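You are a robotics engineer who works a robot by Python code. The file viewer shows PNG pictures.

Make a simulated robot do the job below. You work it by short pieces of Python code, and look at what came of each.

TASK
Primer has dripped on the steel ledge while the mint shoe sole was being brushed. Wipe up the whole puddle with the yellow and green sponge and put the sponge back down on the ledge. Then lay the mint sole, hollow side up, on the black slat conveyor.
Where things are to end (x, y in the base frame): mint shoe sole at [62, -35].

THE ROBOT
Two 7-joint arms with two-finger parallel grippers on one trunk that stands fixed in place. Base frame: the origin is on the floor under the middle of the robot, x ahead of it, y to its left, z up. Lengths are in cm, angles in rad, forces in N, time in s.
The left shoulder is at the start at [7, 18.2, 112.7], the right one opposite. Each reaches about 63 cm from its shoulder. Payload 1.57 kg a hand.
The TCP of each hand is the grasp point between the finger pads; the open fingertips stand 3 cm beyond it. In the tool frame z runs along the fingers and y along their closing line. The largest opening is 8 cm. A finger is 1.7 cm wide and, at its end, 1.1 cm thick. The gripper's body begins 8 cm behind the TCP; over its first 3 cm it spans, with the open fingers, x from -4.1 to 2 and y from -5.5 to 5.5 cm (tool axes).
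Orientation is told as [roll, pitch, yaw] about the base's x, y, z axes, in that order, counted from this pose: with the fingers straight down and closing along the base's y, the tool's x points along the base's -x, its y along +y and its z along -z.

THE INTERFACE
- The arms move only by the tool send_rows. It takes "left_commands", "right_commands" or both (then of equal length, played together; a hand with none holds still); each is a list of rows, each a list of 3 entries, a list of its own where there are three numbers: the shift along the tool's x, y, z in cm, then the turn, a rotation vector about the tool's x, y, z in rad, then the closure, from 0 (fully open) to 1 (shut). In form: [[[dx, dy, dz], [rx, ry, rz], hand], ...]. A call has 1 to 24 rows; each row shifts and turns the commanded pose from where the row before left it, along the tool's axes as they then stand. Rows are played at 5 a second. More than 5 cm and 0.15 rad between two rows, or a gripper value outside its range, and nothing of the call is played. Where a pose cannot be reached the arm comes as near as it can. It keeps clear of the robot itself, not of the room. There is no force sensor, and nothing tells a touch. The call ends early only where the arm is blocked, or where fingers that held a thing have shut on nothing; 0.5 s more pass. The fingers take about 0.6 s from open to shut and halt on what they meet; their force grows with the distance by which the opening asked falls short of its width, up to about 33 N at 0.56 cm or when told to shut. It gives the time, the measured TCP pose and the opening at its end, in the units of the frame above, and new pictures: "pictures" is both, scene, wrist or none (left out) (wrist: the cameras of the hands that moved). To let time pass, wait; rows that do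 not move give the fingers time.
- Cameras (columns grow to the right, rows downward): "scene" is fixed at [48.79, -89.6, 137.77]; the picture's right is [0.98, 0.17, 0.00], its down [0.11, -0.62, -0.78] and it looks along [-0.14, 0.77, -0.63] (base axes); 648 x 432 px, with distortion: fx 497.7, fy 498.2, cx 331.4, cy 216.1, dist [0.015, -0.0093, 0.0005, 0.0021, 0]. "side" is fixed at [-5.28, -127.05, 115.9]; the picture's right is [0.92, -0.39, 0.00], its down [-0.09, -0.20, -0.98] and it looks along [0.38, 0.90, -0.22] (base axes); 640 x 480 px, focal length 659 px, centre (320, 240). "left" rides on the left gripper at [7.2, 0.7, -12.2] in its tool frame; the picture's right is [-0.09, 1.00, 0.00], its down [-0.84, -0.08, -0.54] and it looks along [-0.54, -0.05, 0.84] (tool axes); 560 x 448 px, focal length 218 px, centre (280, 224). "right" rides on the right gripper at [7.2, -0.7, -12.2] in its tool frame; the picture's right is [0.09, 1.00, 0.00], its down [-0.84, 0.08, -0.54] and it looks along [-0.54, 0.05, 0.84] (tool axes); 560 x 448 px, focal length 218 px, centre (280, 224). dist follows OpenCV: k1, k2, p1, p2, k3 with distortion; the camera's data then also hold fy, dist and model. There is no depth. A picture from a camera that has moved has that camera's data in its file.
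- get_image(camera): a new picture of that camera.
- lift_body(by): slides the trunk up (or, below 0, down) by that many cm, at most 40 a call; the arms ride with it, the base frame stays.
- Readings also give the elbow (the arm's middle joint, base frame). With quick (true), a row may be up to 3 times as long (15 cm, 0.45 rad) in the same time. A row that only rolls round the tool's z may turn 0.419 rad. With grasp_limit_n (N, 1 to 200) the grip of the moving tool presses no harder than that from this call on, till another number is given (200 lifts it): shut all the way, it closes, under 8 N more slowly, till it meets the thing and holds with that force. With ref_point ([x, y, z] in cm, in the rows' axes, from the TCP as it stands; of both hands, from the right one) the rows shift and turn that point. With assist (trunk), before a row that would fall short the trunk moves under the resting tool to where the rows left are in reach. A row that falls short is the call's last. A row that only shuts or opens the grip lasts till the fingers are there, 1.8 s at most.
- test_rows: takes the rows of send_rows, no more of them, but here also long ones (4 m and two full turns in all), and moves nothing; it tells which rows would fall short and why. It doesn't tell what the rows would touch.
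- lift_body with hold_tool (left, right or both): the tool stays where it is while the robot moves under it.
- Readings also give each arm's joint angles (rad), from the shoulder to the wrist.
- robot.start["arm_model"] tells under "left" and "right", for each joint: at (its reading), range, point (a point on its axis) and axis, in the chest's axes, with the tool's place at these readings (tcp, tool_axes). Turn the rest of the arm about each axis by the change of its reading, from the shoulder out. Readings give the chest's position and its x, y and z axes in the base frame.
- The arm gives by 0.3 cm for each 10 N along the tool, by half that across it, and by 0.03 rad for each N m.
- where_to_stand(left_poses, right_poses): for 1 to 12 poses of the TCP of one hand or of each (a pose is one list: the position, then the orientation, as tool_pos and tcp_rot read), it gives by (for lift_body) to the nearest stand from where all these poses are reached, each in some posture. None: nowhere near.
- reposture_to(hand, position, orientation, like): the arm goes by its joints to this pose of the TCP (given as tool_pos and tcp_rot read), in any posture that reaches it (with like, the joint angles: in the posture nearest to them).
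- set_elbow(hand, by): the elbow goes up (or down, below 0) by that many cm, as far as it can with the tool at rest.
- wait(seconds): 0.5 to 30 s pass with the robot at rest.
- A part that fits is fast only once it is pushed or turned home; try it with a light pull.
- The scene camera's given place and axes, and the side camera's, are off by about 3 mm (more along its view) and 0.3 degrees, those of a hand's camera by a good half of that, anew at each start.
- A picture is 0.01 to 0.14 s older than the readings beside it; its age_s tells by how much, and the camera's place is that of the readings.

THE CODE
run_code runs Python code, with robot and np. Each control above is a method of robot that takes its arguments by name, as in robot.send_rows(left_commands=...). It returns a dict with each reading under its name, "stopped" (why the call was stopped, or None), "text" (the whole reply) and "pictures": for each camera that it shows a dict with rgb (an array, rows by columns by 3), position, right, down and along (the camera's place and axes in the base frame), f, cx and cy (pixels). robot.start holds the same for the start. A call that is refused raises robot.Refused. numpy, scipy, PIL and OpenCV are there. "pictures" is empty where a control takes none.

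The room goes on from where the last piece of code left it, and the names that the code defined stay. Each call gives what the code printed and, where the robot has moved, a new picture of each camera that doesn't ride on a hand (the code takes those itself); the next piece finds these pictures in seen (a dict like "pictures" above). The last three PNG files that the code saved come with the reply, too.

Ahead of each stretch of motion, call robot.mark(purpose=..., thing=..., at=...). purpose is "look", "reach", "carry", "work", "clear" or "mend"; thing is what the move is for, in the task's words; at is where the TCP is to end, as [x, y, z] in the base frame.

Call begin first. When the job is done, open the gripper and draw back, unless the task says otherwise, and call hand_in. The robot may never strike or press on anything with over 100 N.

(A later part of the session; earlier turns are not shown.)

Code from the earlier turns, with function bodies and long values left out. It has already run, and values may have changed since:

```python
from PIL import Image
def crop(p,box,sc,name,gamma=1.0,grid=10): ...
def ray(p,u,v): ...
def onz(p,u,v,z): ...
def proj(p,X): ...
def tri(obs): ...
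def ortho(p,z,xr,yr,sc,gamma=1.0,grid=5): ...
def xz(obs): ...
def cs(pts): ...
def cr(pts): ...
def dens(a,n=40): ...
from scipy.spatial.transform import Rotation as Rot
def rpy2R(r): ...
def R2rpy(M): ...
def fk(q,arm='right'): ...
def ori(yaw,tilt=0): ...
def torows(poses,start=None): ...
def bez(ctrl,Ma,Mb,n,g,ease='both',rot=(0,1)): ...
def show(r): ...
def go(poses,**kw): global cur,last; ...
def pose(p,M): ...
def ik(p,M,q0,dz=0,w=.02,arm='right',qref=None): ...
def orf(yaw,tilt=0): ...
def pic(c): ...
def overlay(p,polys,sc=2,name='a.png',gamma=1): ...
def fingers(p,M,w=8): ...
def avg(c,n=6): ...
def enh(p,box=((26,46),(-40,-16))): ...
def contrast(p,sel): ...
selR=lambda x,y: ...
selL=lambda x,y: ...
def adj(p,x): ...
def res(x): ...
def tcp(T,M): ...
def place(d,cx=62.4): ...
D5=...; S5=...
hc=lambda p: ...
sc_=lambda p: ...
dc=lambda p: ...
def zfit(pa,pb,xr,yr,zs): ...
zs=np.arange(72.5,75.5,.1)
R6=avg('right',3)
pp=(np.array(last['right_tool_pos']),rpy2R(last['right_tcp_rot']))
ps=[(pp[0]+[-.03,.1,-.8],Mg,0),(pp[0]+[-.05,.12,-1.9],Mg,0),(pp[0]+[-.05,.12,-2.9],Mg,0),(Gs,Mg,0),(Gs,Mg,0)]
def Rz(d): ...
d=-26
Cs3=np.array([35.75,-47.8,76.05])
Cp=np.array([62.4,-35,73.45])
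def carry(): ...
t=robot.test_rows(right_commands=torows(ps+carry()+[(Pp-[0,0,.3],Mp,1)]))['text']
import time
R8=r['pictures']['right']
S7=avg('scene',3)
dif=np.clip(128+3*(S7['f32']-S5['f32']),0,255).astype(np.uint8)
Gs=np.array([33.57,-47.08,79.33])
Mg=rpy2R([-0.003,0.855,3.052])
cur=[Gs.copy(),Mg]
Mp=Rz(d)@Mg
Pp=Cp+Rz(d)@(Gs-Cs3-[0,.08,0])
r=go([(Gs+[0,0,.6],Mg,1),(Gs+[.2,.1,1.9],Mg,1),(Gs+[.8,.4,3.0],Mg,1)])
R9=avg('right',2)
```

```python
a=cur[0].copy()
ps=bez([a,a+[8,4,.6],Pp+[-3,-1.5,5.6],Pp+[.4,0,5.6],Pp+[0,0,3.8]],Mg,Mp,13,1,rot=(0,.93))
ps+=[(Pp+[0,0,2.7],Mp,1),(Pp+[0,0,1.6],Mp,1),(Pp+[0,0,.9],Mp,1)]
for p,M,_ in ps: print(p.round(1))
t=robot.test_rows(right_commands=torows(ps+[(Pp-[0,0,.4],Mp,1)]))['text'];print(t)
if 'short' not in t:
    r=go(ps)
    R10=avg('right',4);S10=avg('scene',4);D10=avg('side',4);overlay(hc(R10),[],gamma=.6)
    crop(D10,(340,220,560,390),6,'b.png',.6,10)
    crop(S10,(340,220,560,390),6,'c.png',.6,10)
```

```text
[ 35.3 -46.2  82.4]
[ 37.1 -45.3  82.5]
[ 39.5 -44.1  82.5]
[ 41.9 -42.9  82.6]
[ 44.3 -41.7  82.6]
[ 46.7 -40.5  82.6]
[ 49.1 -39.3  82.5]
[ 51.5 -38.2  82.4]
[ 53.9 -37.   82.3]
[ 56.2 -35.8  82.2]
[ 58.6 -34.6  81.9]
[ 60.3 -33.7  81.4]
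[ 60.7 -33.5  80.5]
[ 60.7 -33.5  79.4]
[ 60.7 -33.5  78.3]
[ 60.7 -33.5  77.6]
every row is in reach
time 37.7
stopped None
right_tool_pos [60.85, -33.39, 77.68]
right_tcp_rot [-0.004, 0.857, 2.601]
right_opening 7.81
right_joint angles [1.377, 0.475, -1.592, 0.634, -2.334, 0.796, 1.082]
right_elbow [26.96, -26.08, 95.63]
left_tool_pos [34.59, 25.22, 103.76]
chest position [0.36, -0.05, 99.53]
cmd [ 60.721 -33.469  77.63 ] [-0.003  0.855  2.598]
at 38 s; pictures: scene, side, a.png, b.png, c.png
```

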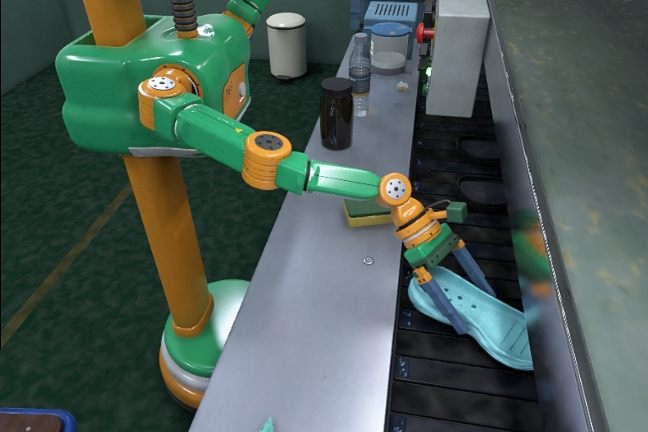

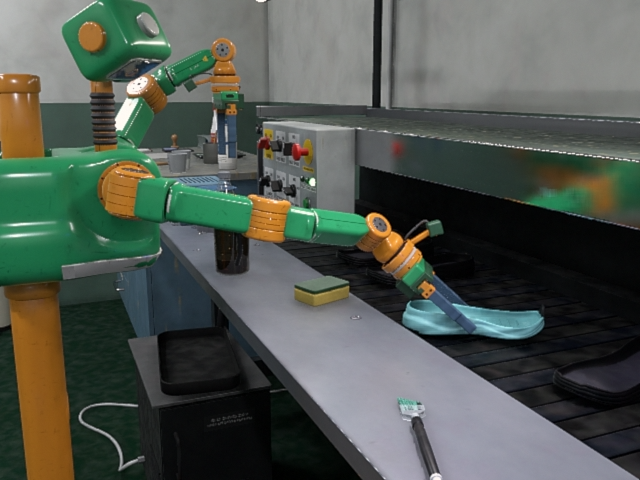

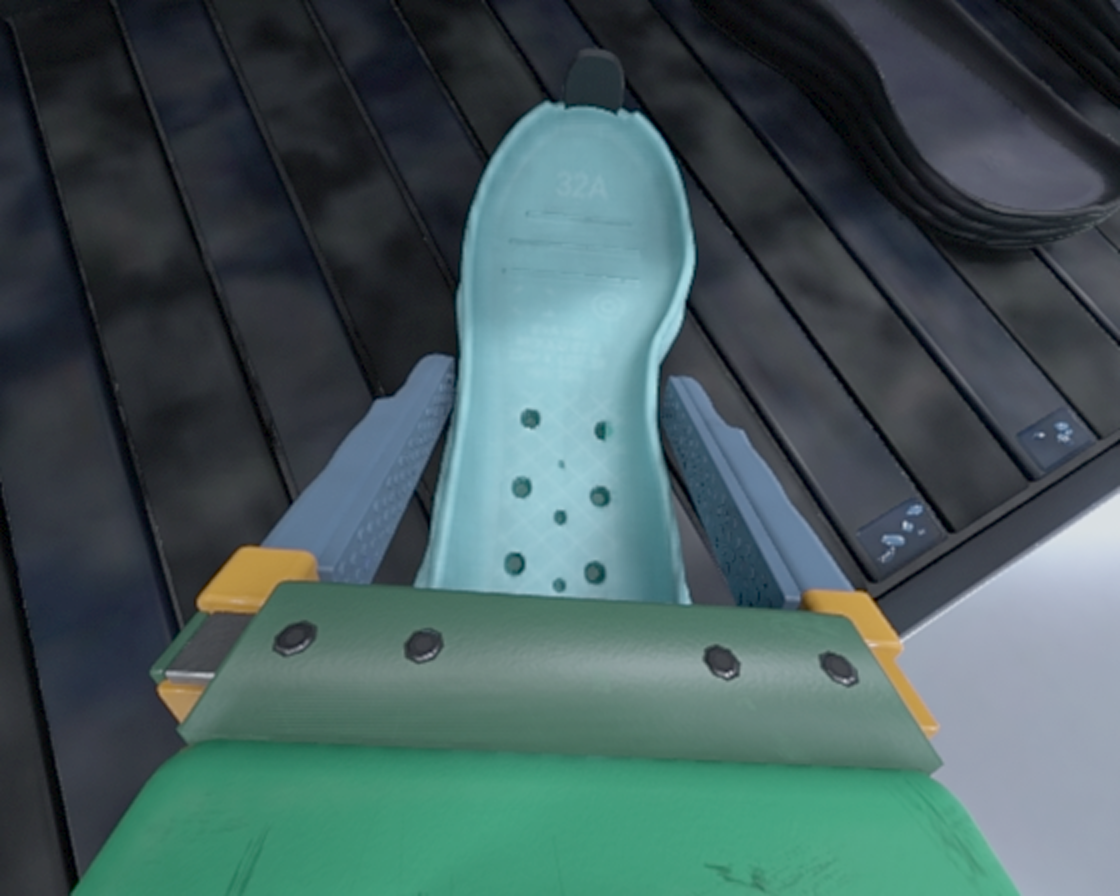

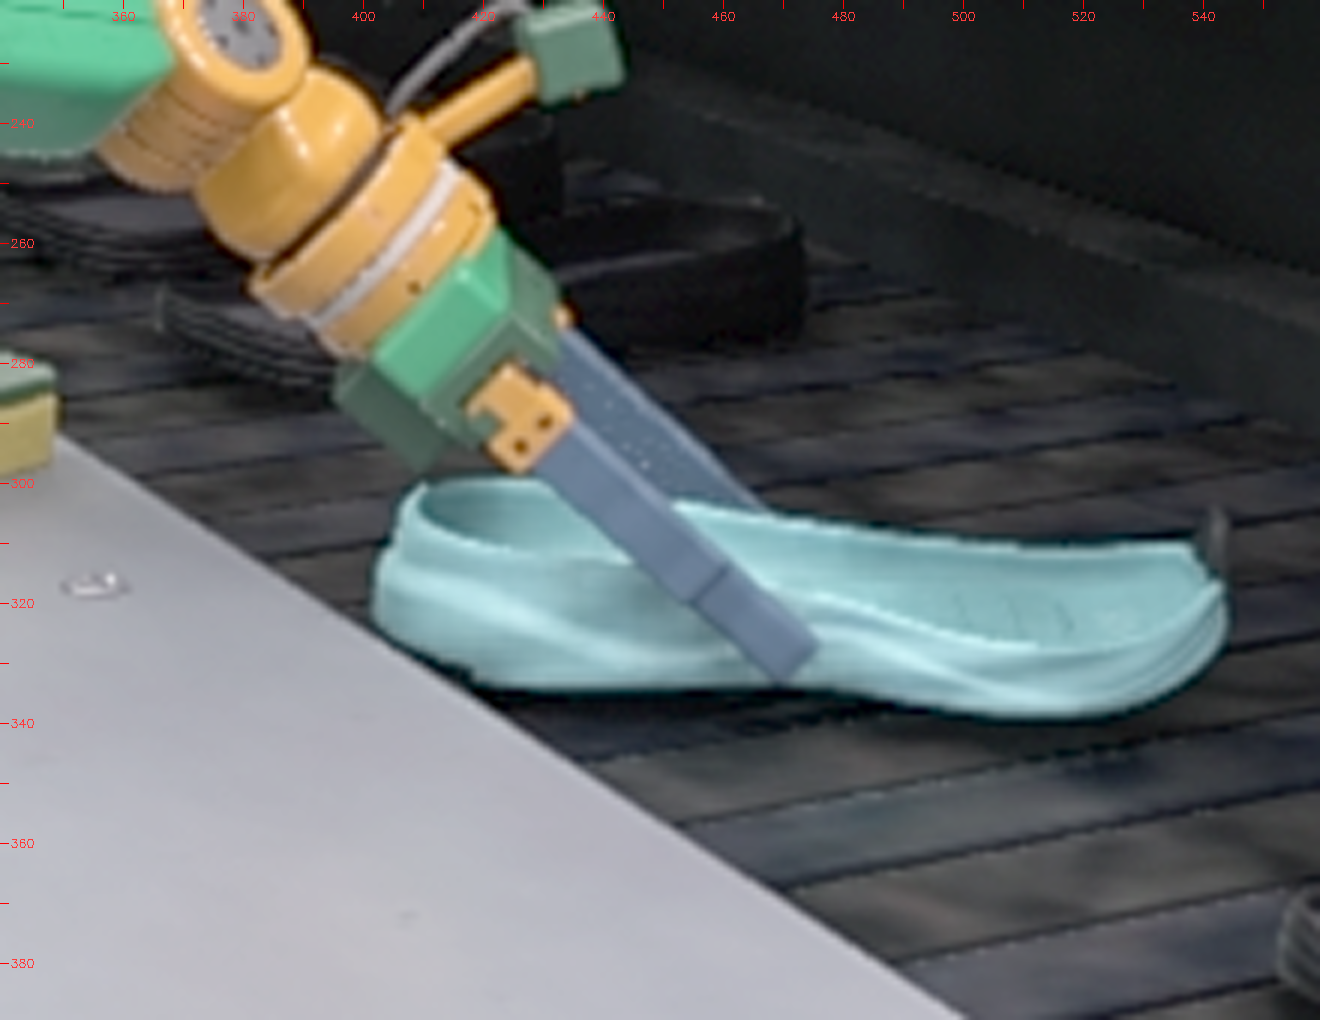

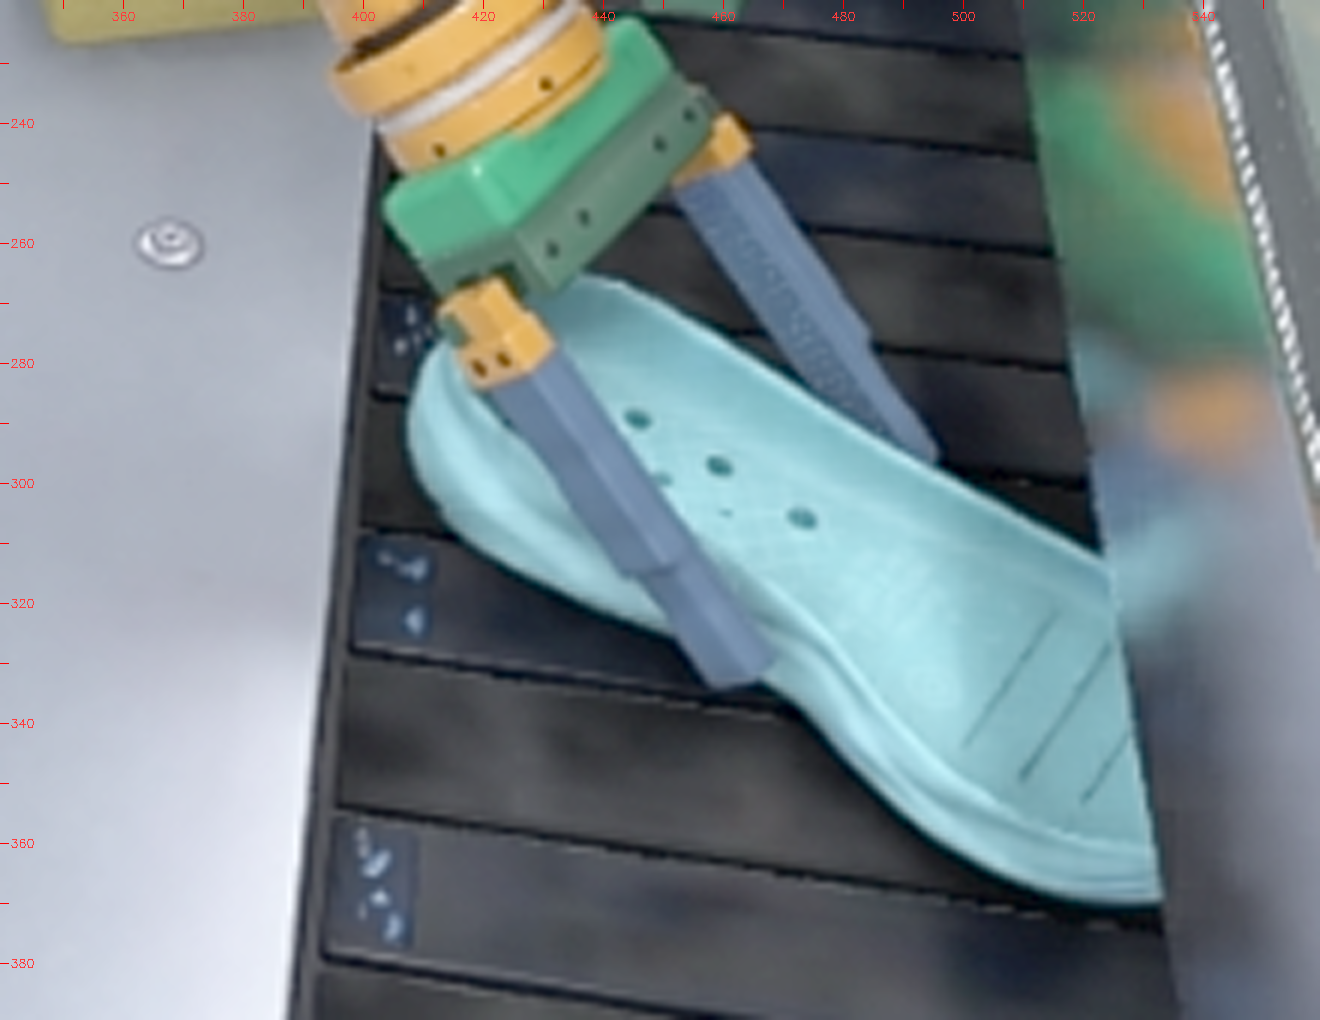

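```python
print(zfit(hc(R10),dc(D5),(62,78),(-29,-18),zs),zfit(hc(R10),sc_(S5),(61,69),(-28,-16),zs),zfit(hc(R10),sc_(S5),(52,60),(-54,-43),zs),zfit(hc(R10),sc_(S5),(50.5,53.5),(-54,-42),zs),zfit(hc(R10),hc(R6),(55,62),(-46,-42),zs))
print('plate',tri([(hc(R10),451,268.5),(sc_(S10),403.6,367)]))
print('hole',tri([(hc(R10),264.6,208.7),(sc_(S10),473.2,305.9)]))
Image.fromarray(np.hstack([ortho(p,73.5,(48,72),(-56,-14),20,.45,100) for p in (hc(R10),sc_(S5),dc(D5))])).save('a.png')
```

```text
(np.float64(73.5), np.float64(0.37)) (np.float64(72.9), np.float64(0.34)) (np.float64(73.5), np.float64(0.71)) (np.float64(73.5), np.float64(0.73)) (np.float64(73.9), np.float64(0.62))
plate (array([ 51.67, -44.84,  73.71]), [array([-1.8, -3.2]), array([-1.7, -0.8])])
hole (array([ 62.14, -33.02,  75.79]), [array([-0.5, -0.8]), array([-0.4,  0.1])])
at 38 s; pictures: a.png
```

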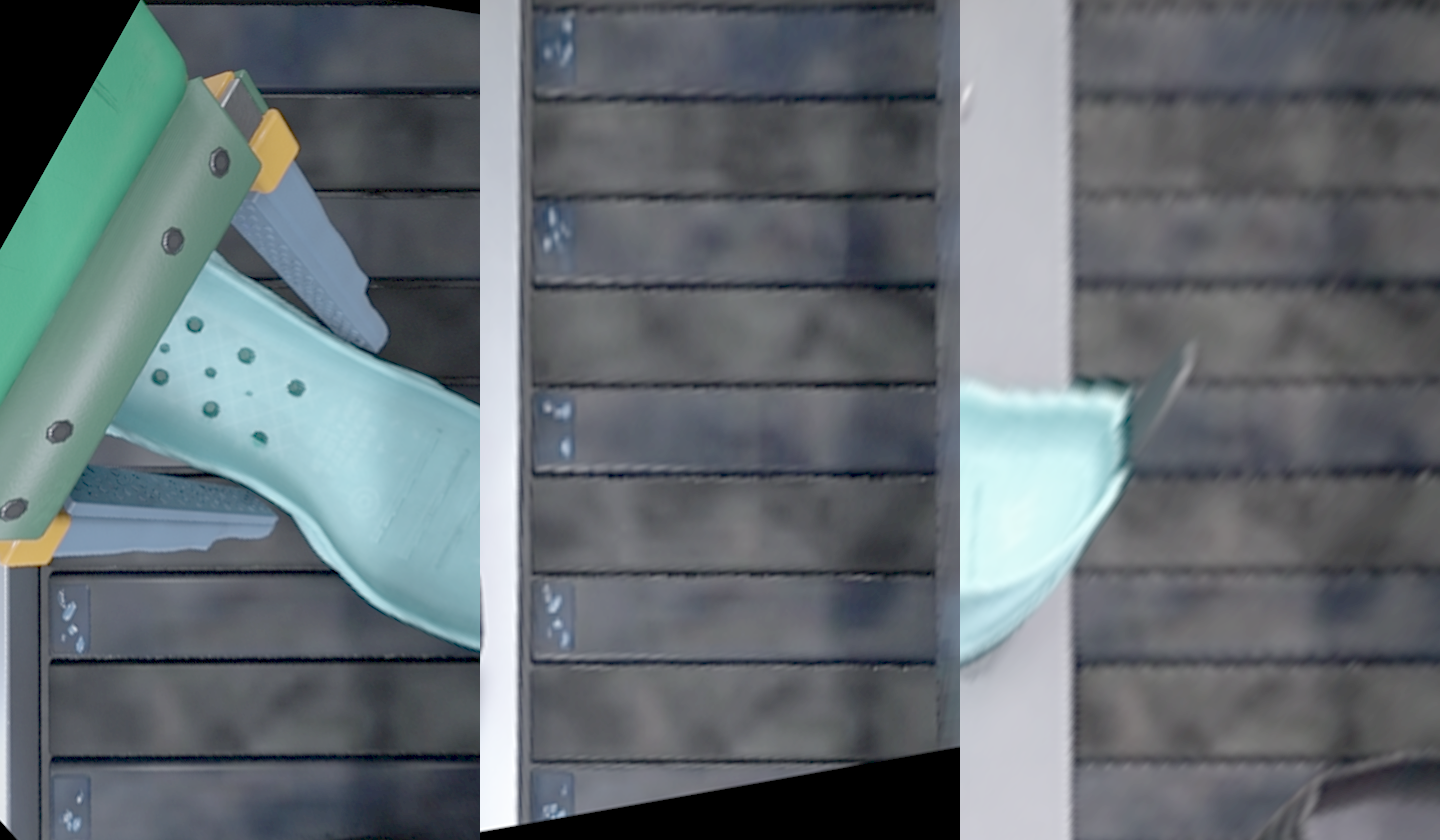

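```python
a=cur[0].copy();Pf=a+[-.25,0,-.95]
robot.mark(purpose='carry',thing='mint shoe sole',at=Pf.round(1).tolist())
r=go([(a+[-.2,0,-.55],Mp,1),(Pf,Mp,1)])
if not r['stopped']:
    robot.mark(purpose='clear',thing='mint shoe sole',at=[45,-29,91])
    r=go([(Pf,Mp,0)])
R11=avg('right',2);overlay(hc(R11),[],gamma=.6)
crop(avg('side',3),(340,220,560,390),6,'b.png',.6,10)
```

```text
time 38.5
stopped None
right_tool_pos [60.56, -33.22, 76.87]
right_tcp_rot [-0.004, 0.857, 2.601]
right_opening 7.81
right_joint angles [1.358, 0.48, -1.597, 0.646, -2.353, 0.784, 1.112]
right_elbow [27.07, -26.52, 95.27]
left_tool_pos [34.57, 25.23, 103.77]
chest position [0.34, -0.04, 99.54]
cmd [ 60.471 -33.469  76.68 ] [-0.003  0.855  2.598]
time 39.3
stopped None
right_tool_pos [60.63, -33.27, 76.68]
right_tcp_rot [-0.003, 0.853, 2.6]
right_opening 7.98
right_joint angles [1.356, 0.476, -1.597, 0.639, -2.349, 0.782, 1.108]
right_elbow [26.82, -26.41, 95.37]
left_tool_pos [34.58, 25.24, 103.76]
chest position [0.35, -0.04, 99.53]
cmd [ 60.471 -33.469  76.68 ] [-0.003  0.855  2.598]
at 39 s; pictures: scene, side, a.png, b.png
```

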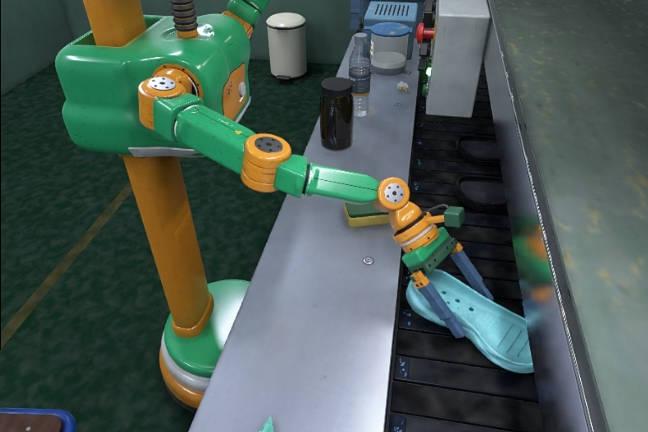

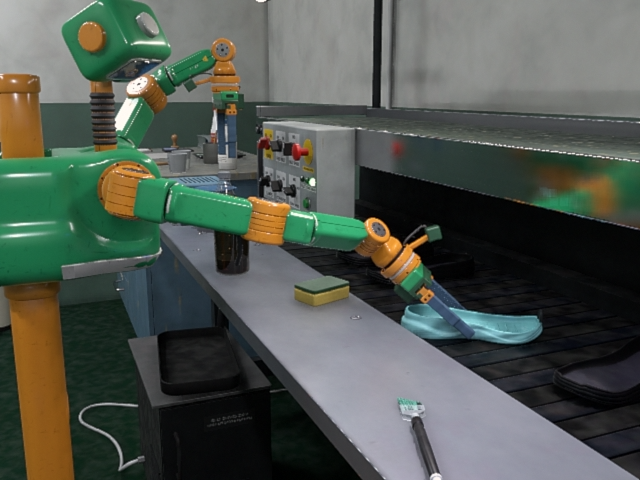

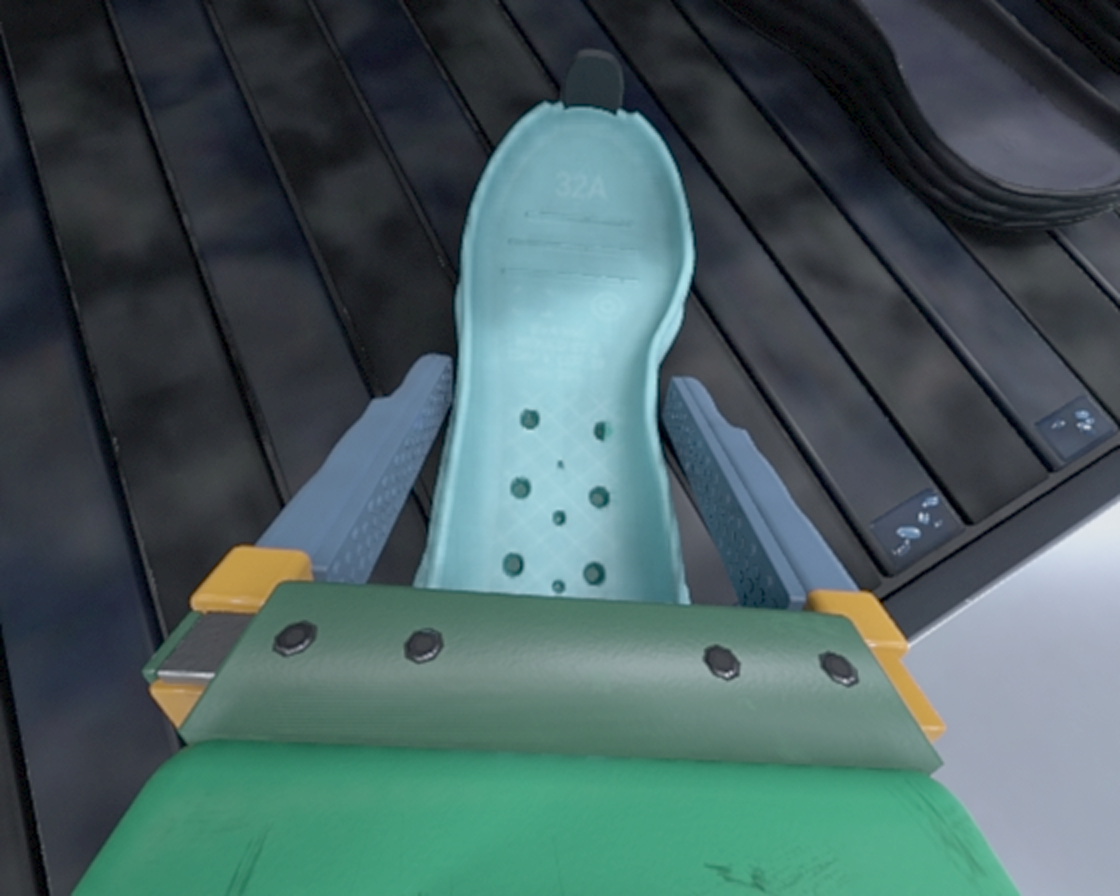

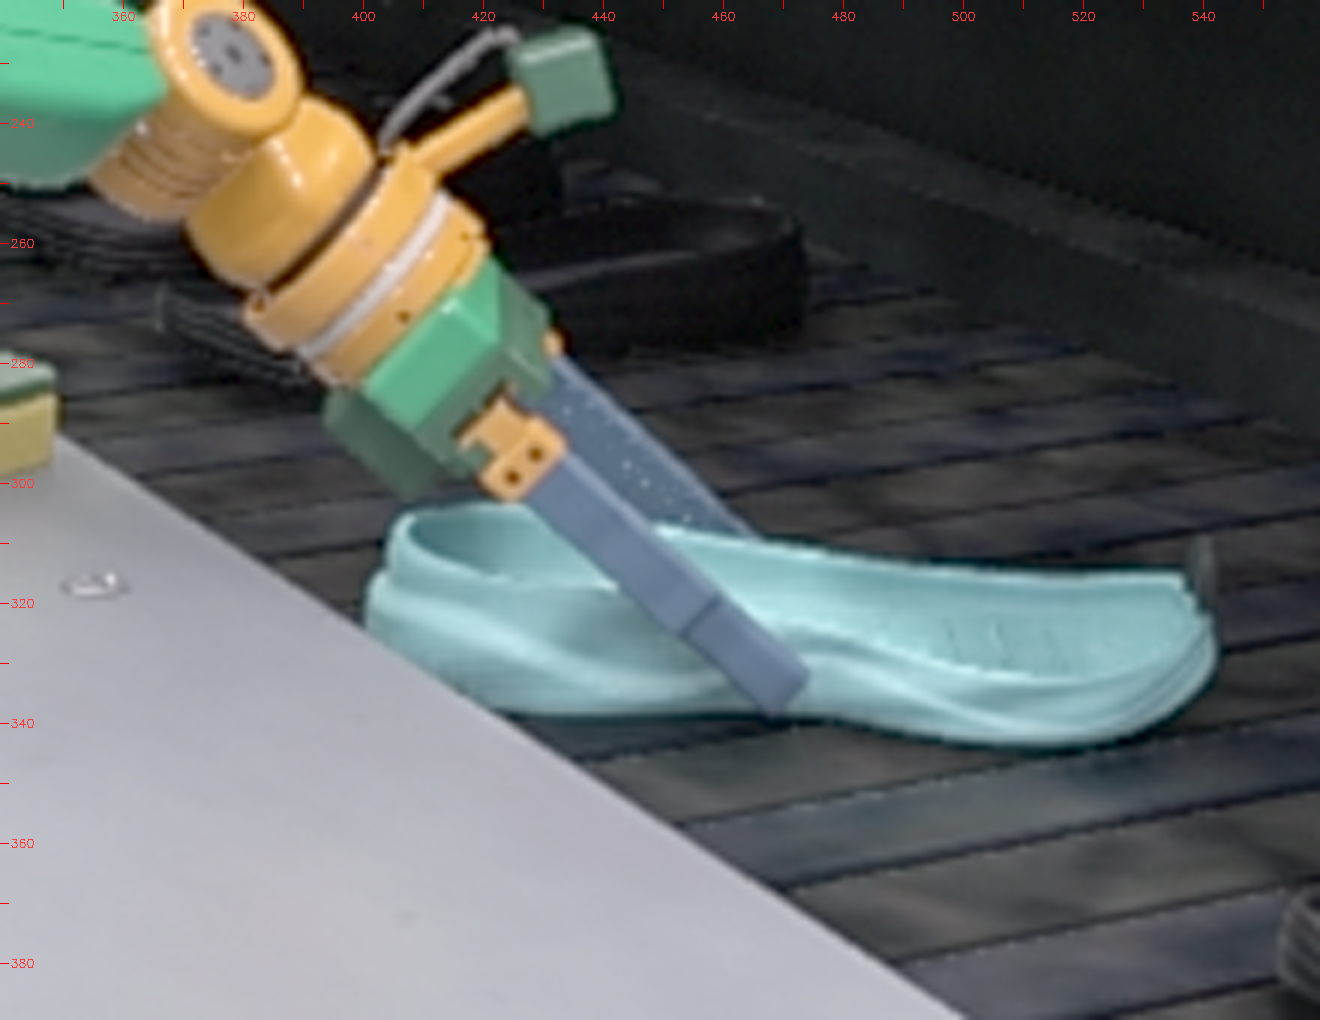

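```python
a=cur[0].copy();End=np.array([45,-31,91.]);Me=orf(-20,45)
ps=[(a+[0,0,.8],Mp,0),(a+[0,0,2.2],Mp,0),(a+[0,0,4],Mp,0)]
ps+=bez([ps[-1][0],a+[-1,.5,8],End],Mp,Me,7,0,ease='out',rot=(.15,1))
print([ (p+M@np.array([7.9,0,-11.6])).round(0) for p,M,_ in ps])
t=robot.test_rows(right_commands=torows(ps))['text'];print(t)
if 'short' not in t:
    robot.mark(purpose='clear',thing='mint shoe sole',at=End.tolist())
    r=go(ps)
    R12=avg('right',4);S12=avg('scene',4);D12=avg('side',4);L12=pic('left')
    overlay(hc(R12),[],gamma=.7)
    Image.fromarray(np.hstack([ortho(p,75.5,(28,78),(-52,-5),13,.7,5) for p in (sc_(S12),hc(R12))])).save('b.png')
    overlay(L12,[],name='c.png')
```

```text
[array([ 57., -32.,  91.]), array([ 57., -32.,  92.]), array([ 57., -32.,  94.]), array([ 56., -31.,  97.]), array([ 53., -31.,  99.]), array([ 51., -31., 100.]), array([ 48., -31., 102.]), array([ 46., -30., 103.]), array([ 44., -30., 104.]), array([ 43., -30., 105.])]
every row is in reach
time 42.4
stopped None
right_tool_pos [45.15, -30.7, 90.82]
right_tcp_rot [0.001, 0.786, 2.79]
right_opening 7.98
right_joint angles [1.763, 1.26, -1.504, 2.049, -2.119, 1.426, 1.14]
right_elbow [15.56, -38.21, 101.39]
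left_tool_pos [34.58, 25.2, 103.76]
chest position [0.23, -0.07, 99.69]
cmd [ 45. -31.  91.] [0.    0.785 2.793]
at 42 s; pictures: scene, side, a.png, b.png, c.png
```

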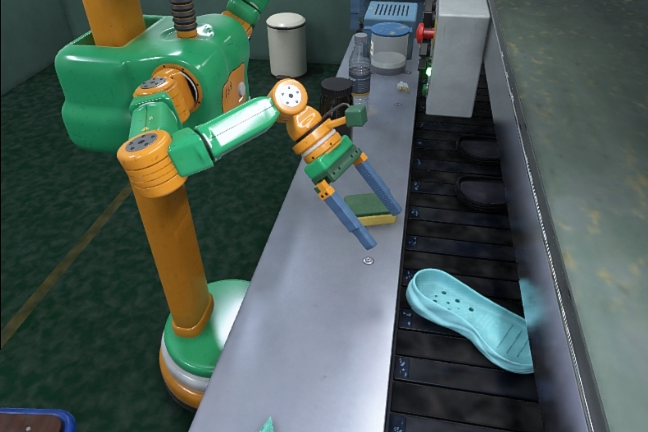

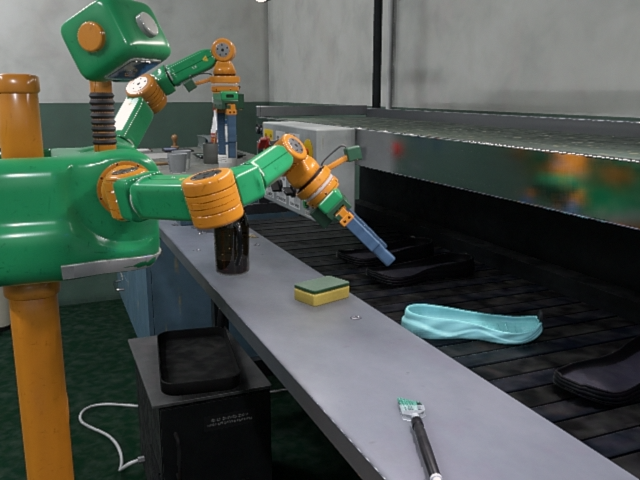

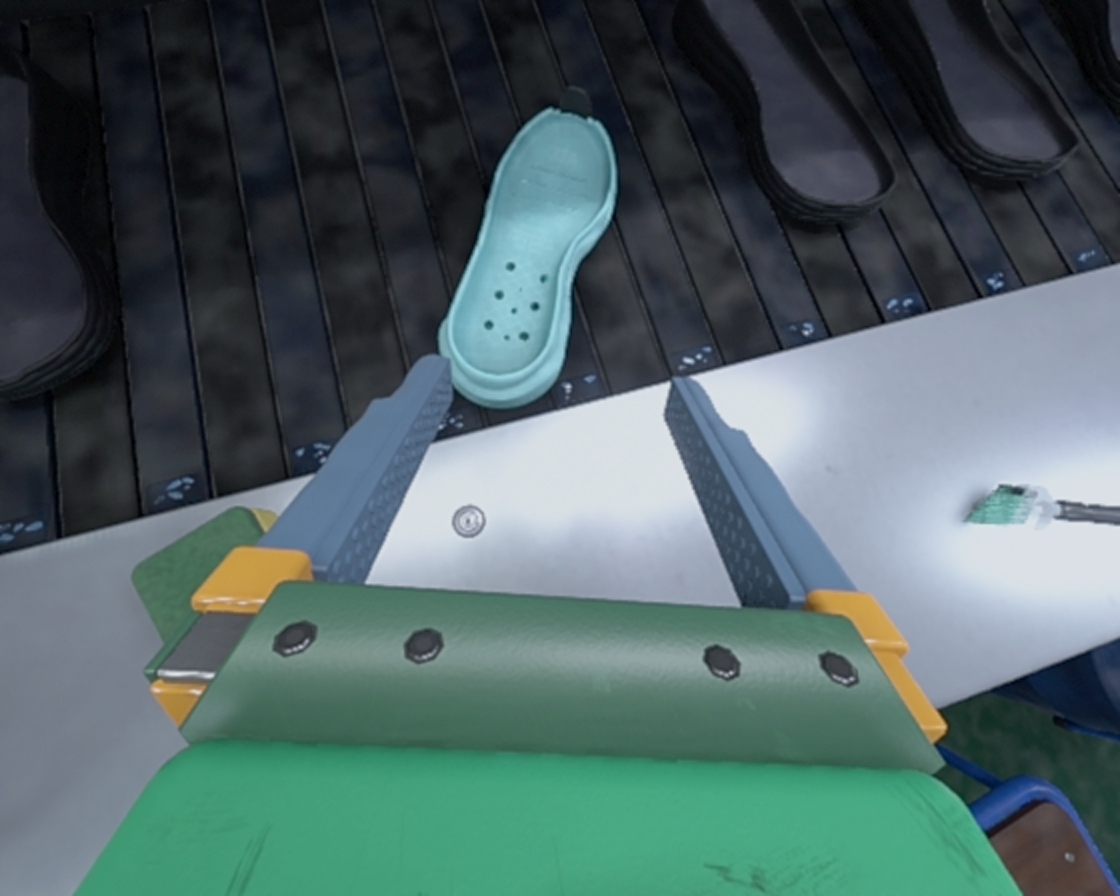

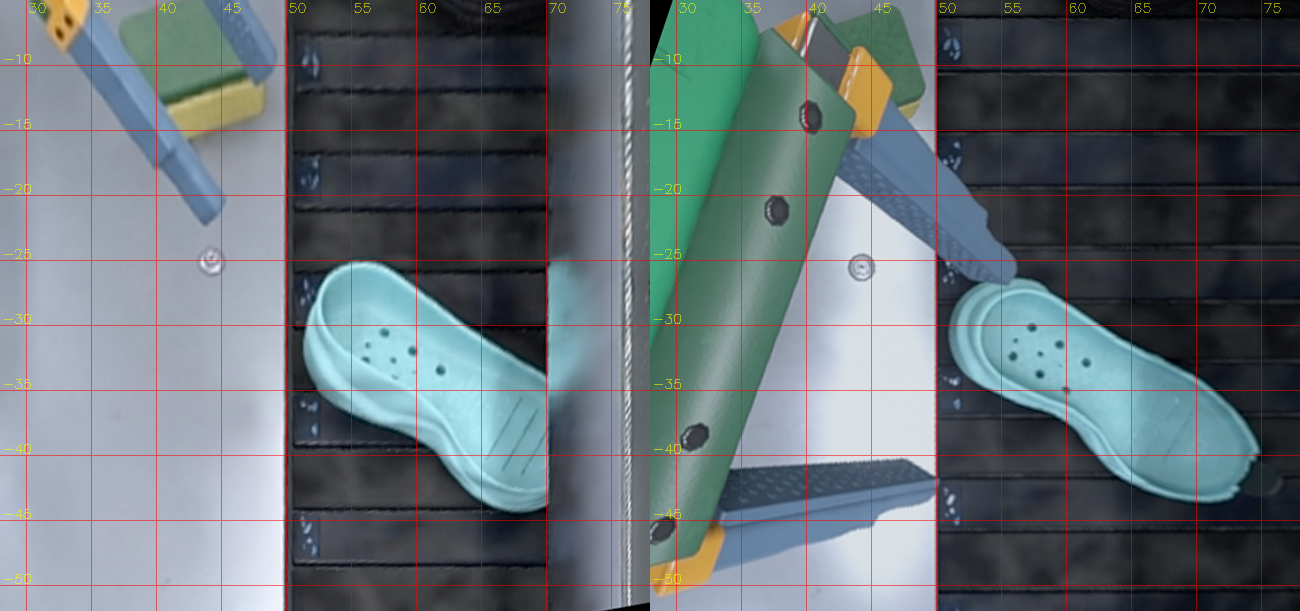

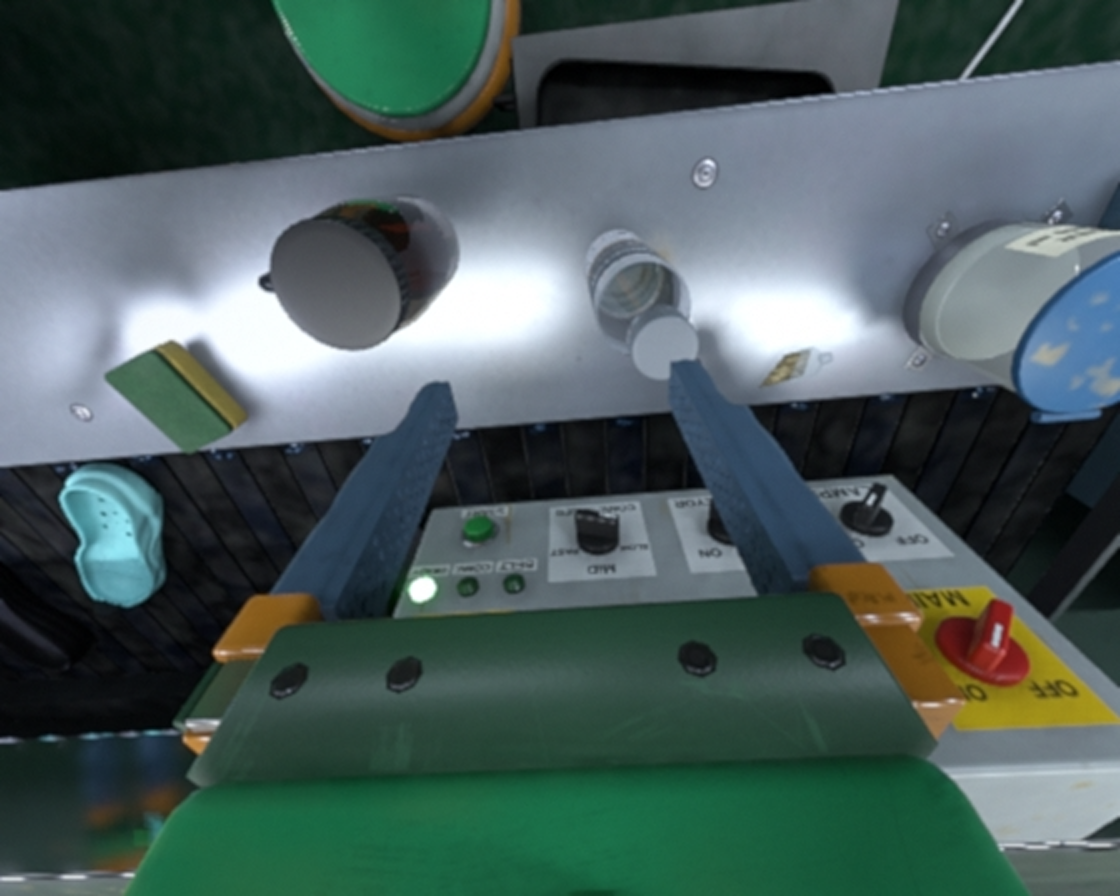

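Request:
hand_in()

```text
Handed in.
```

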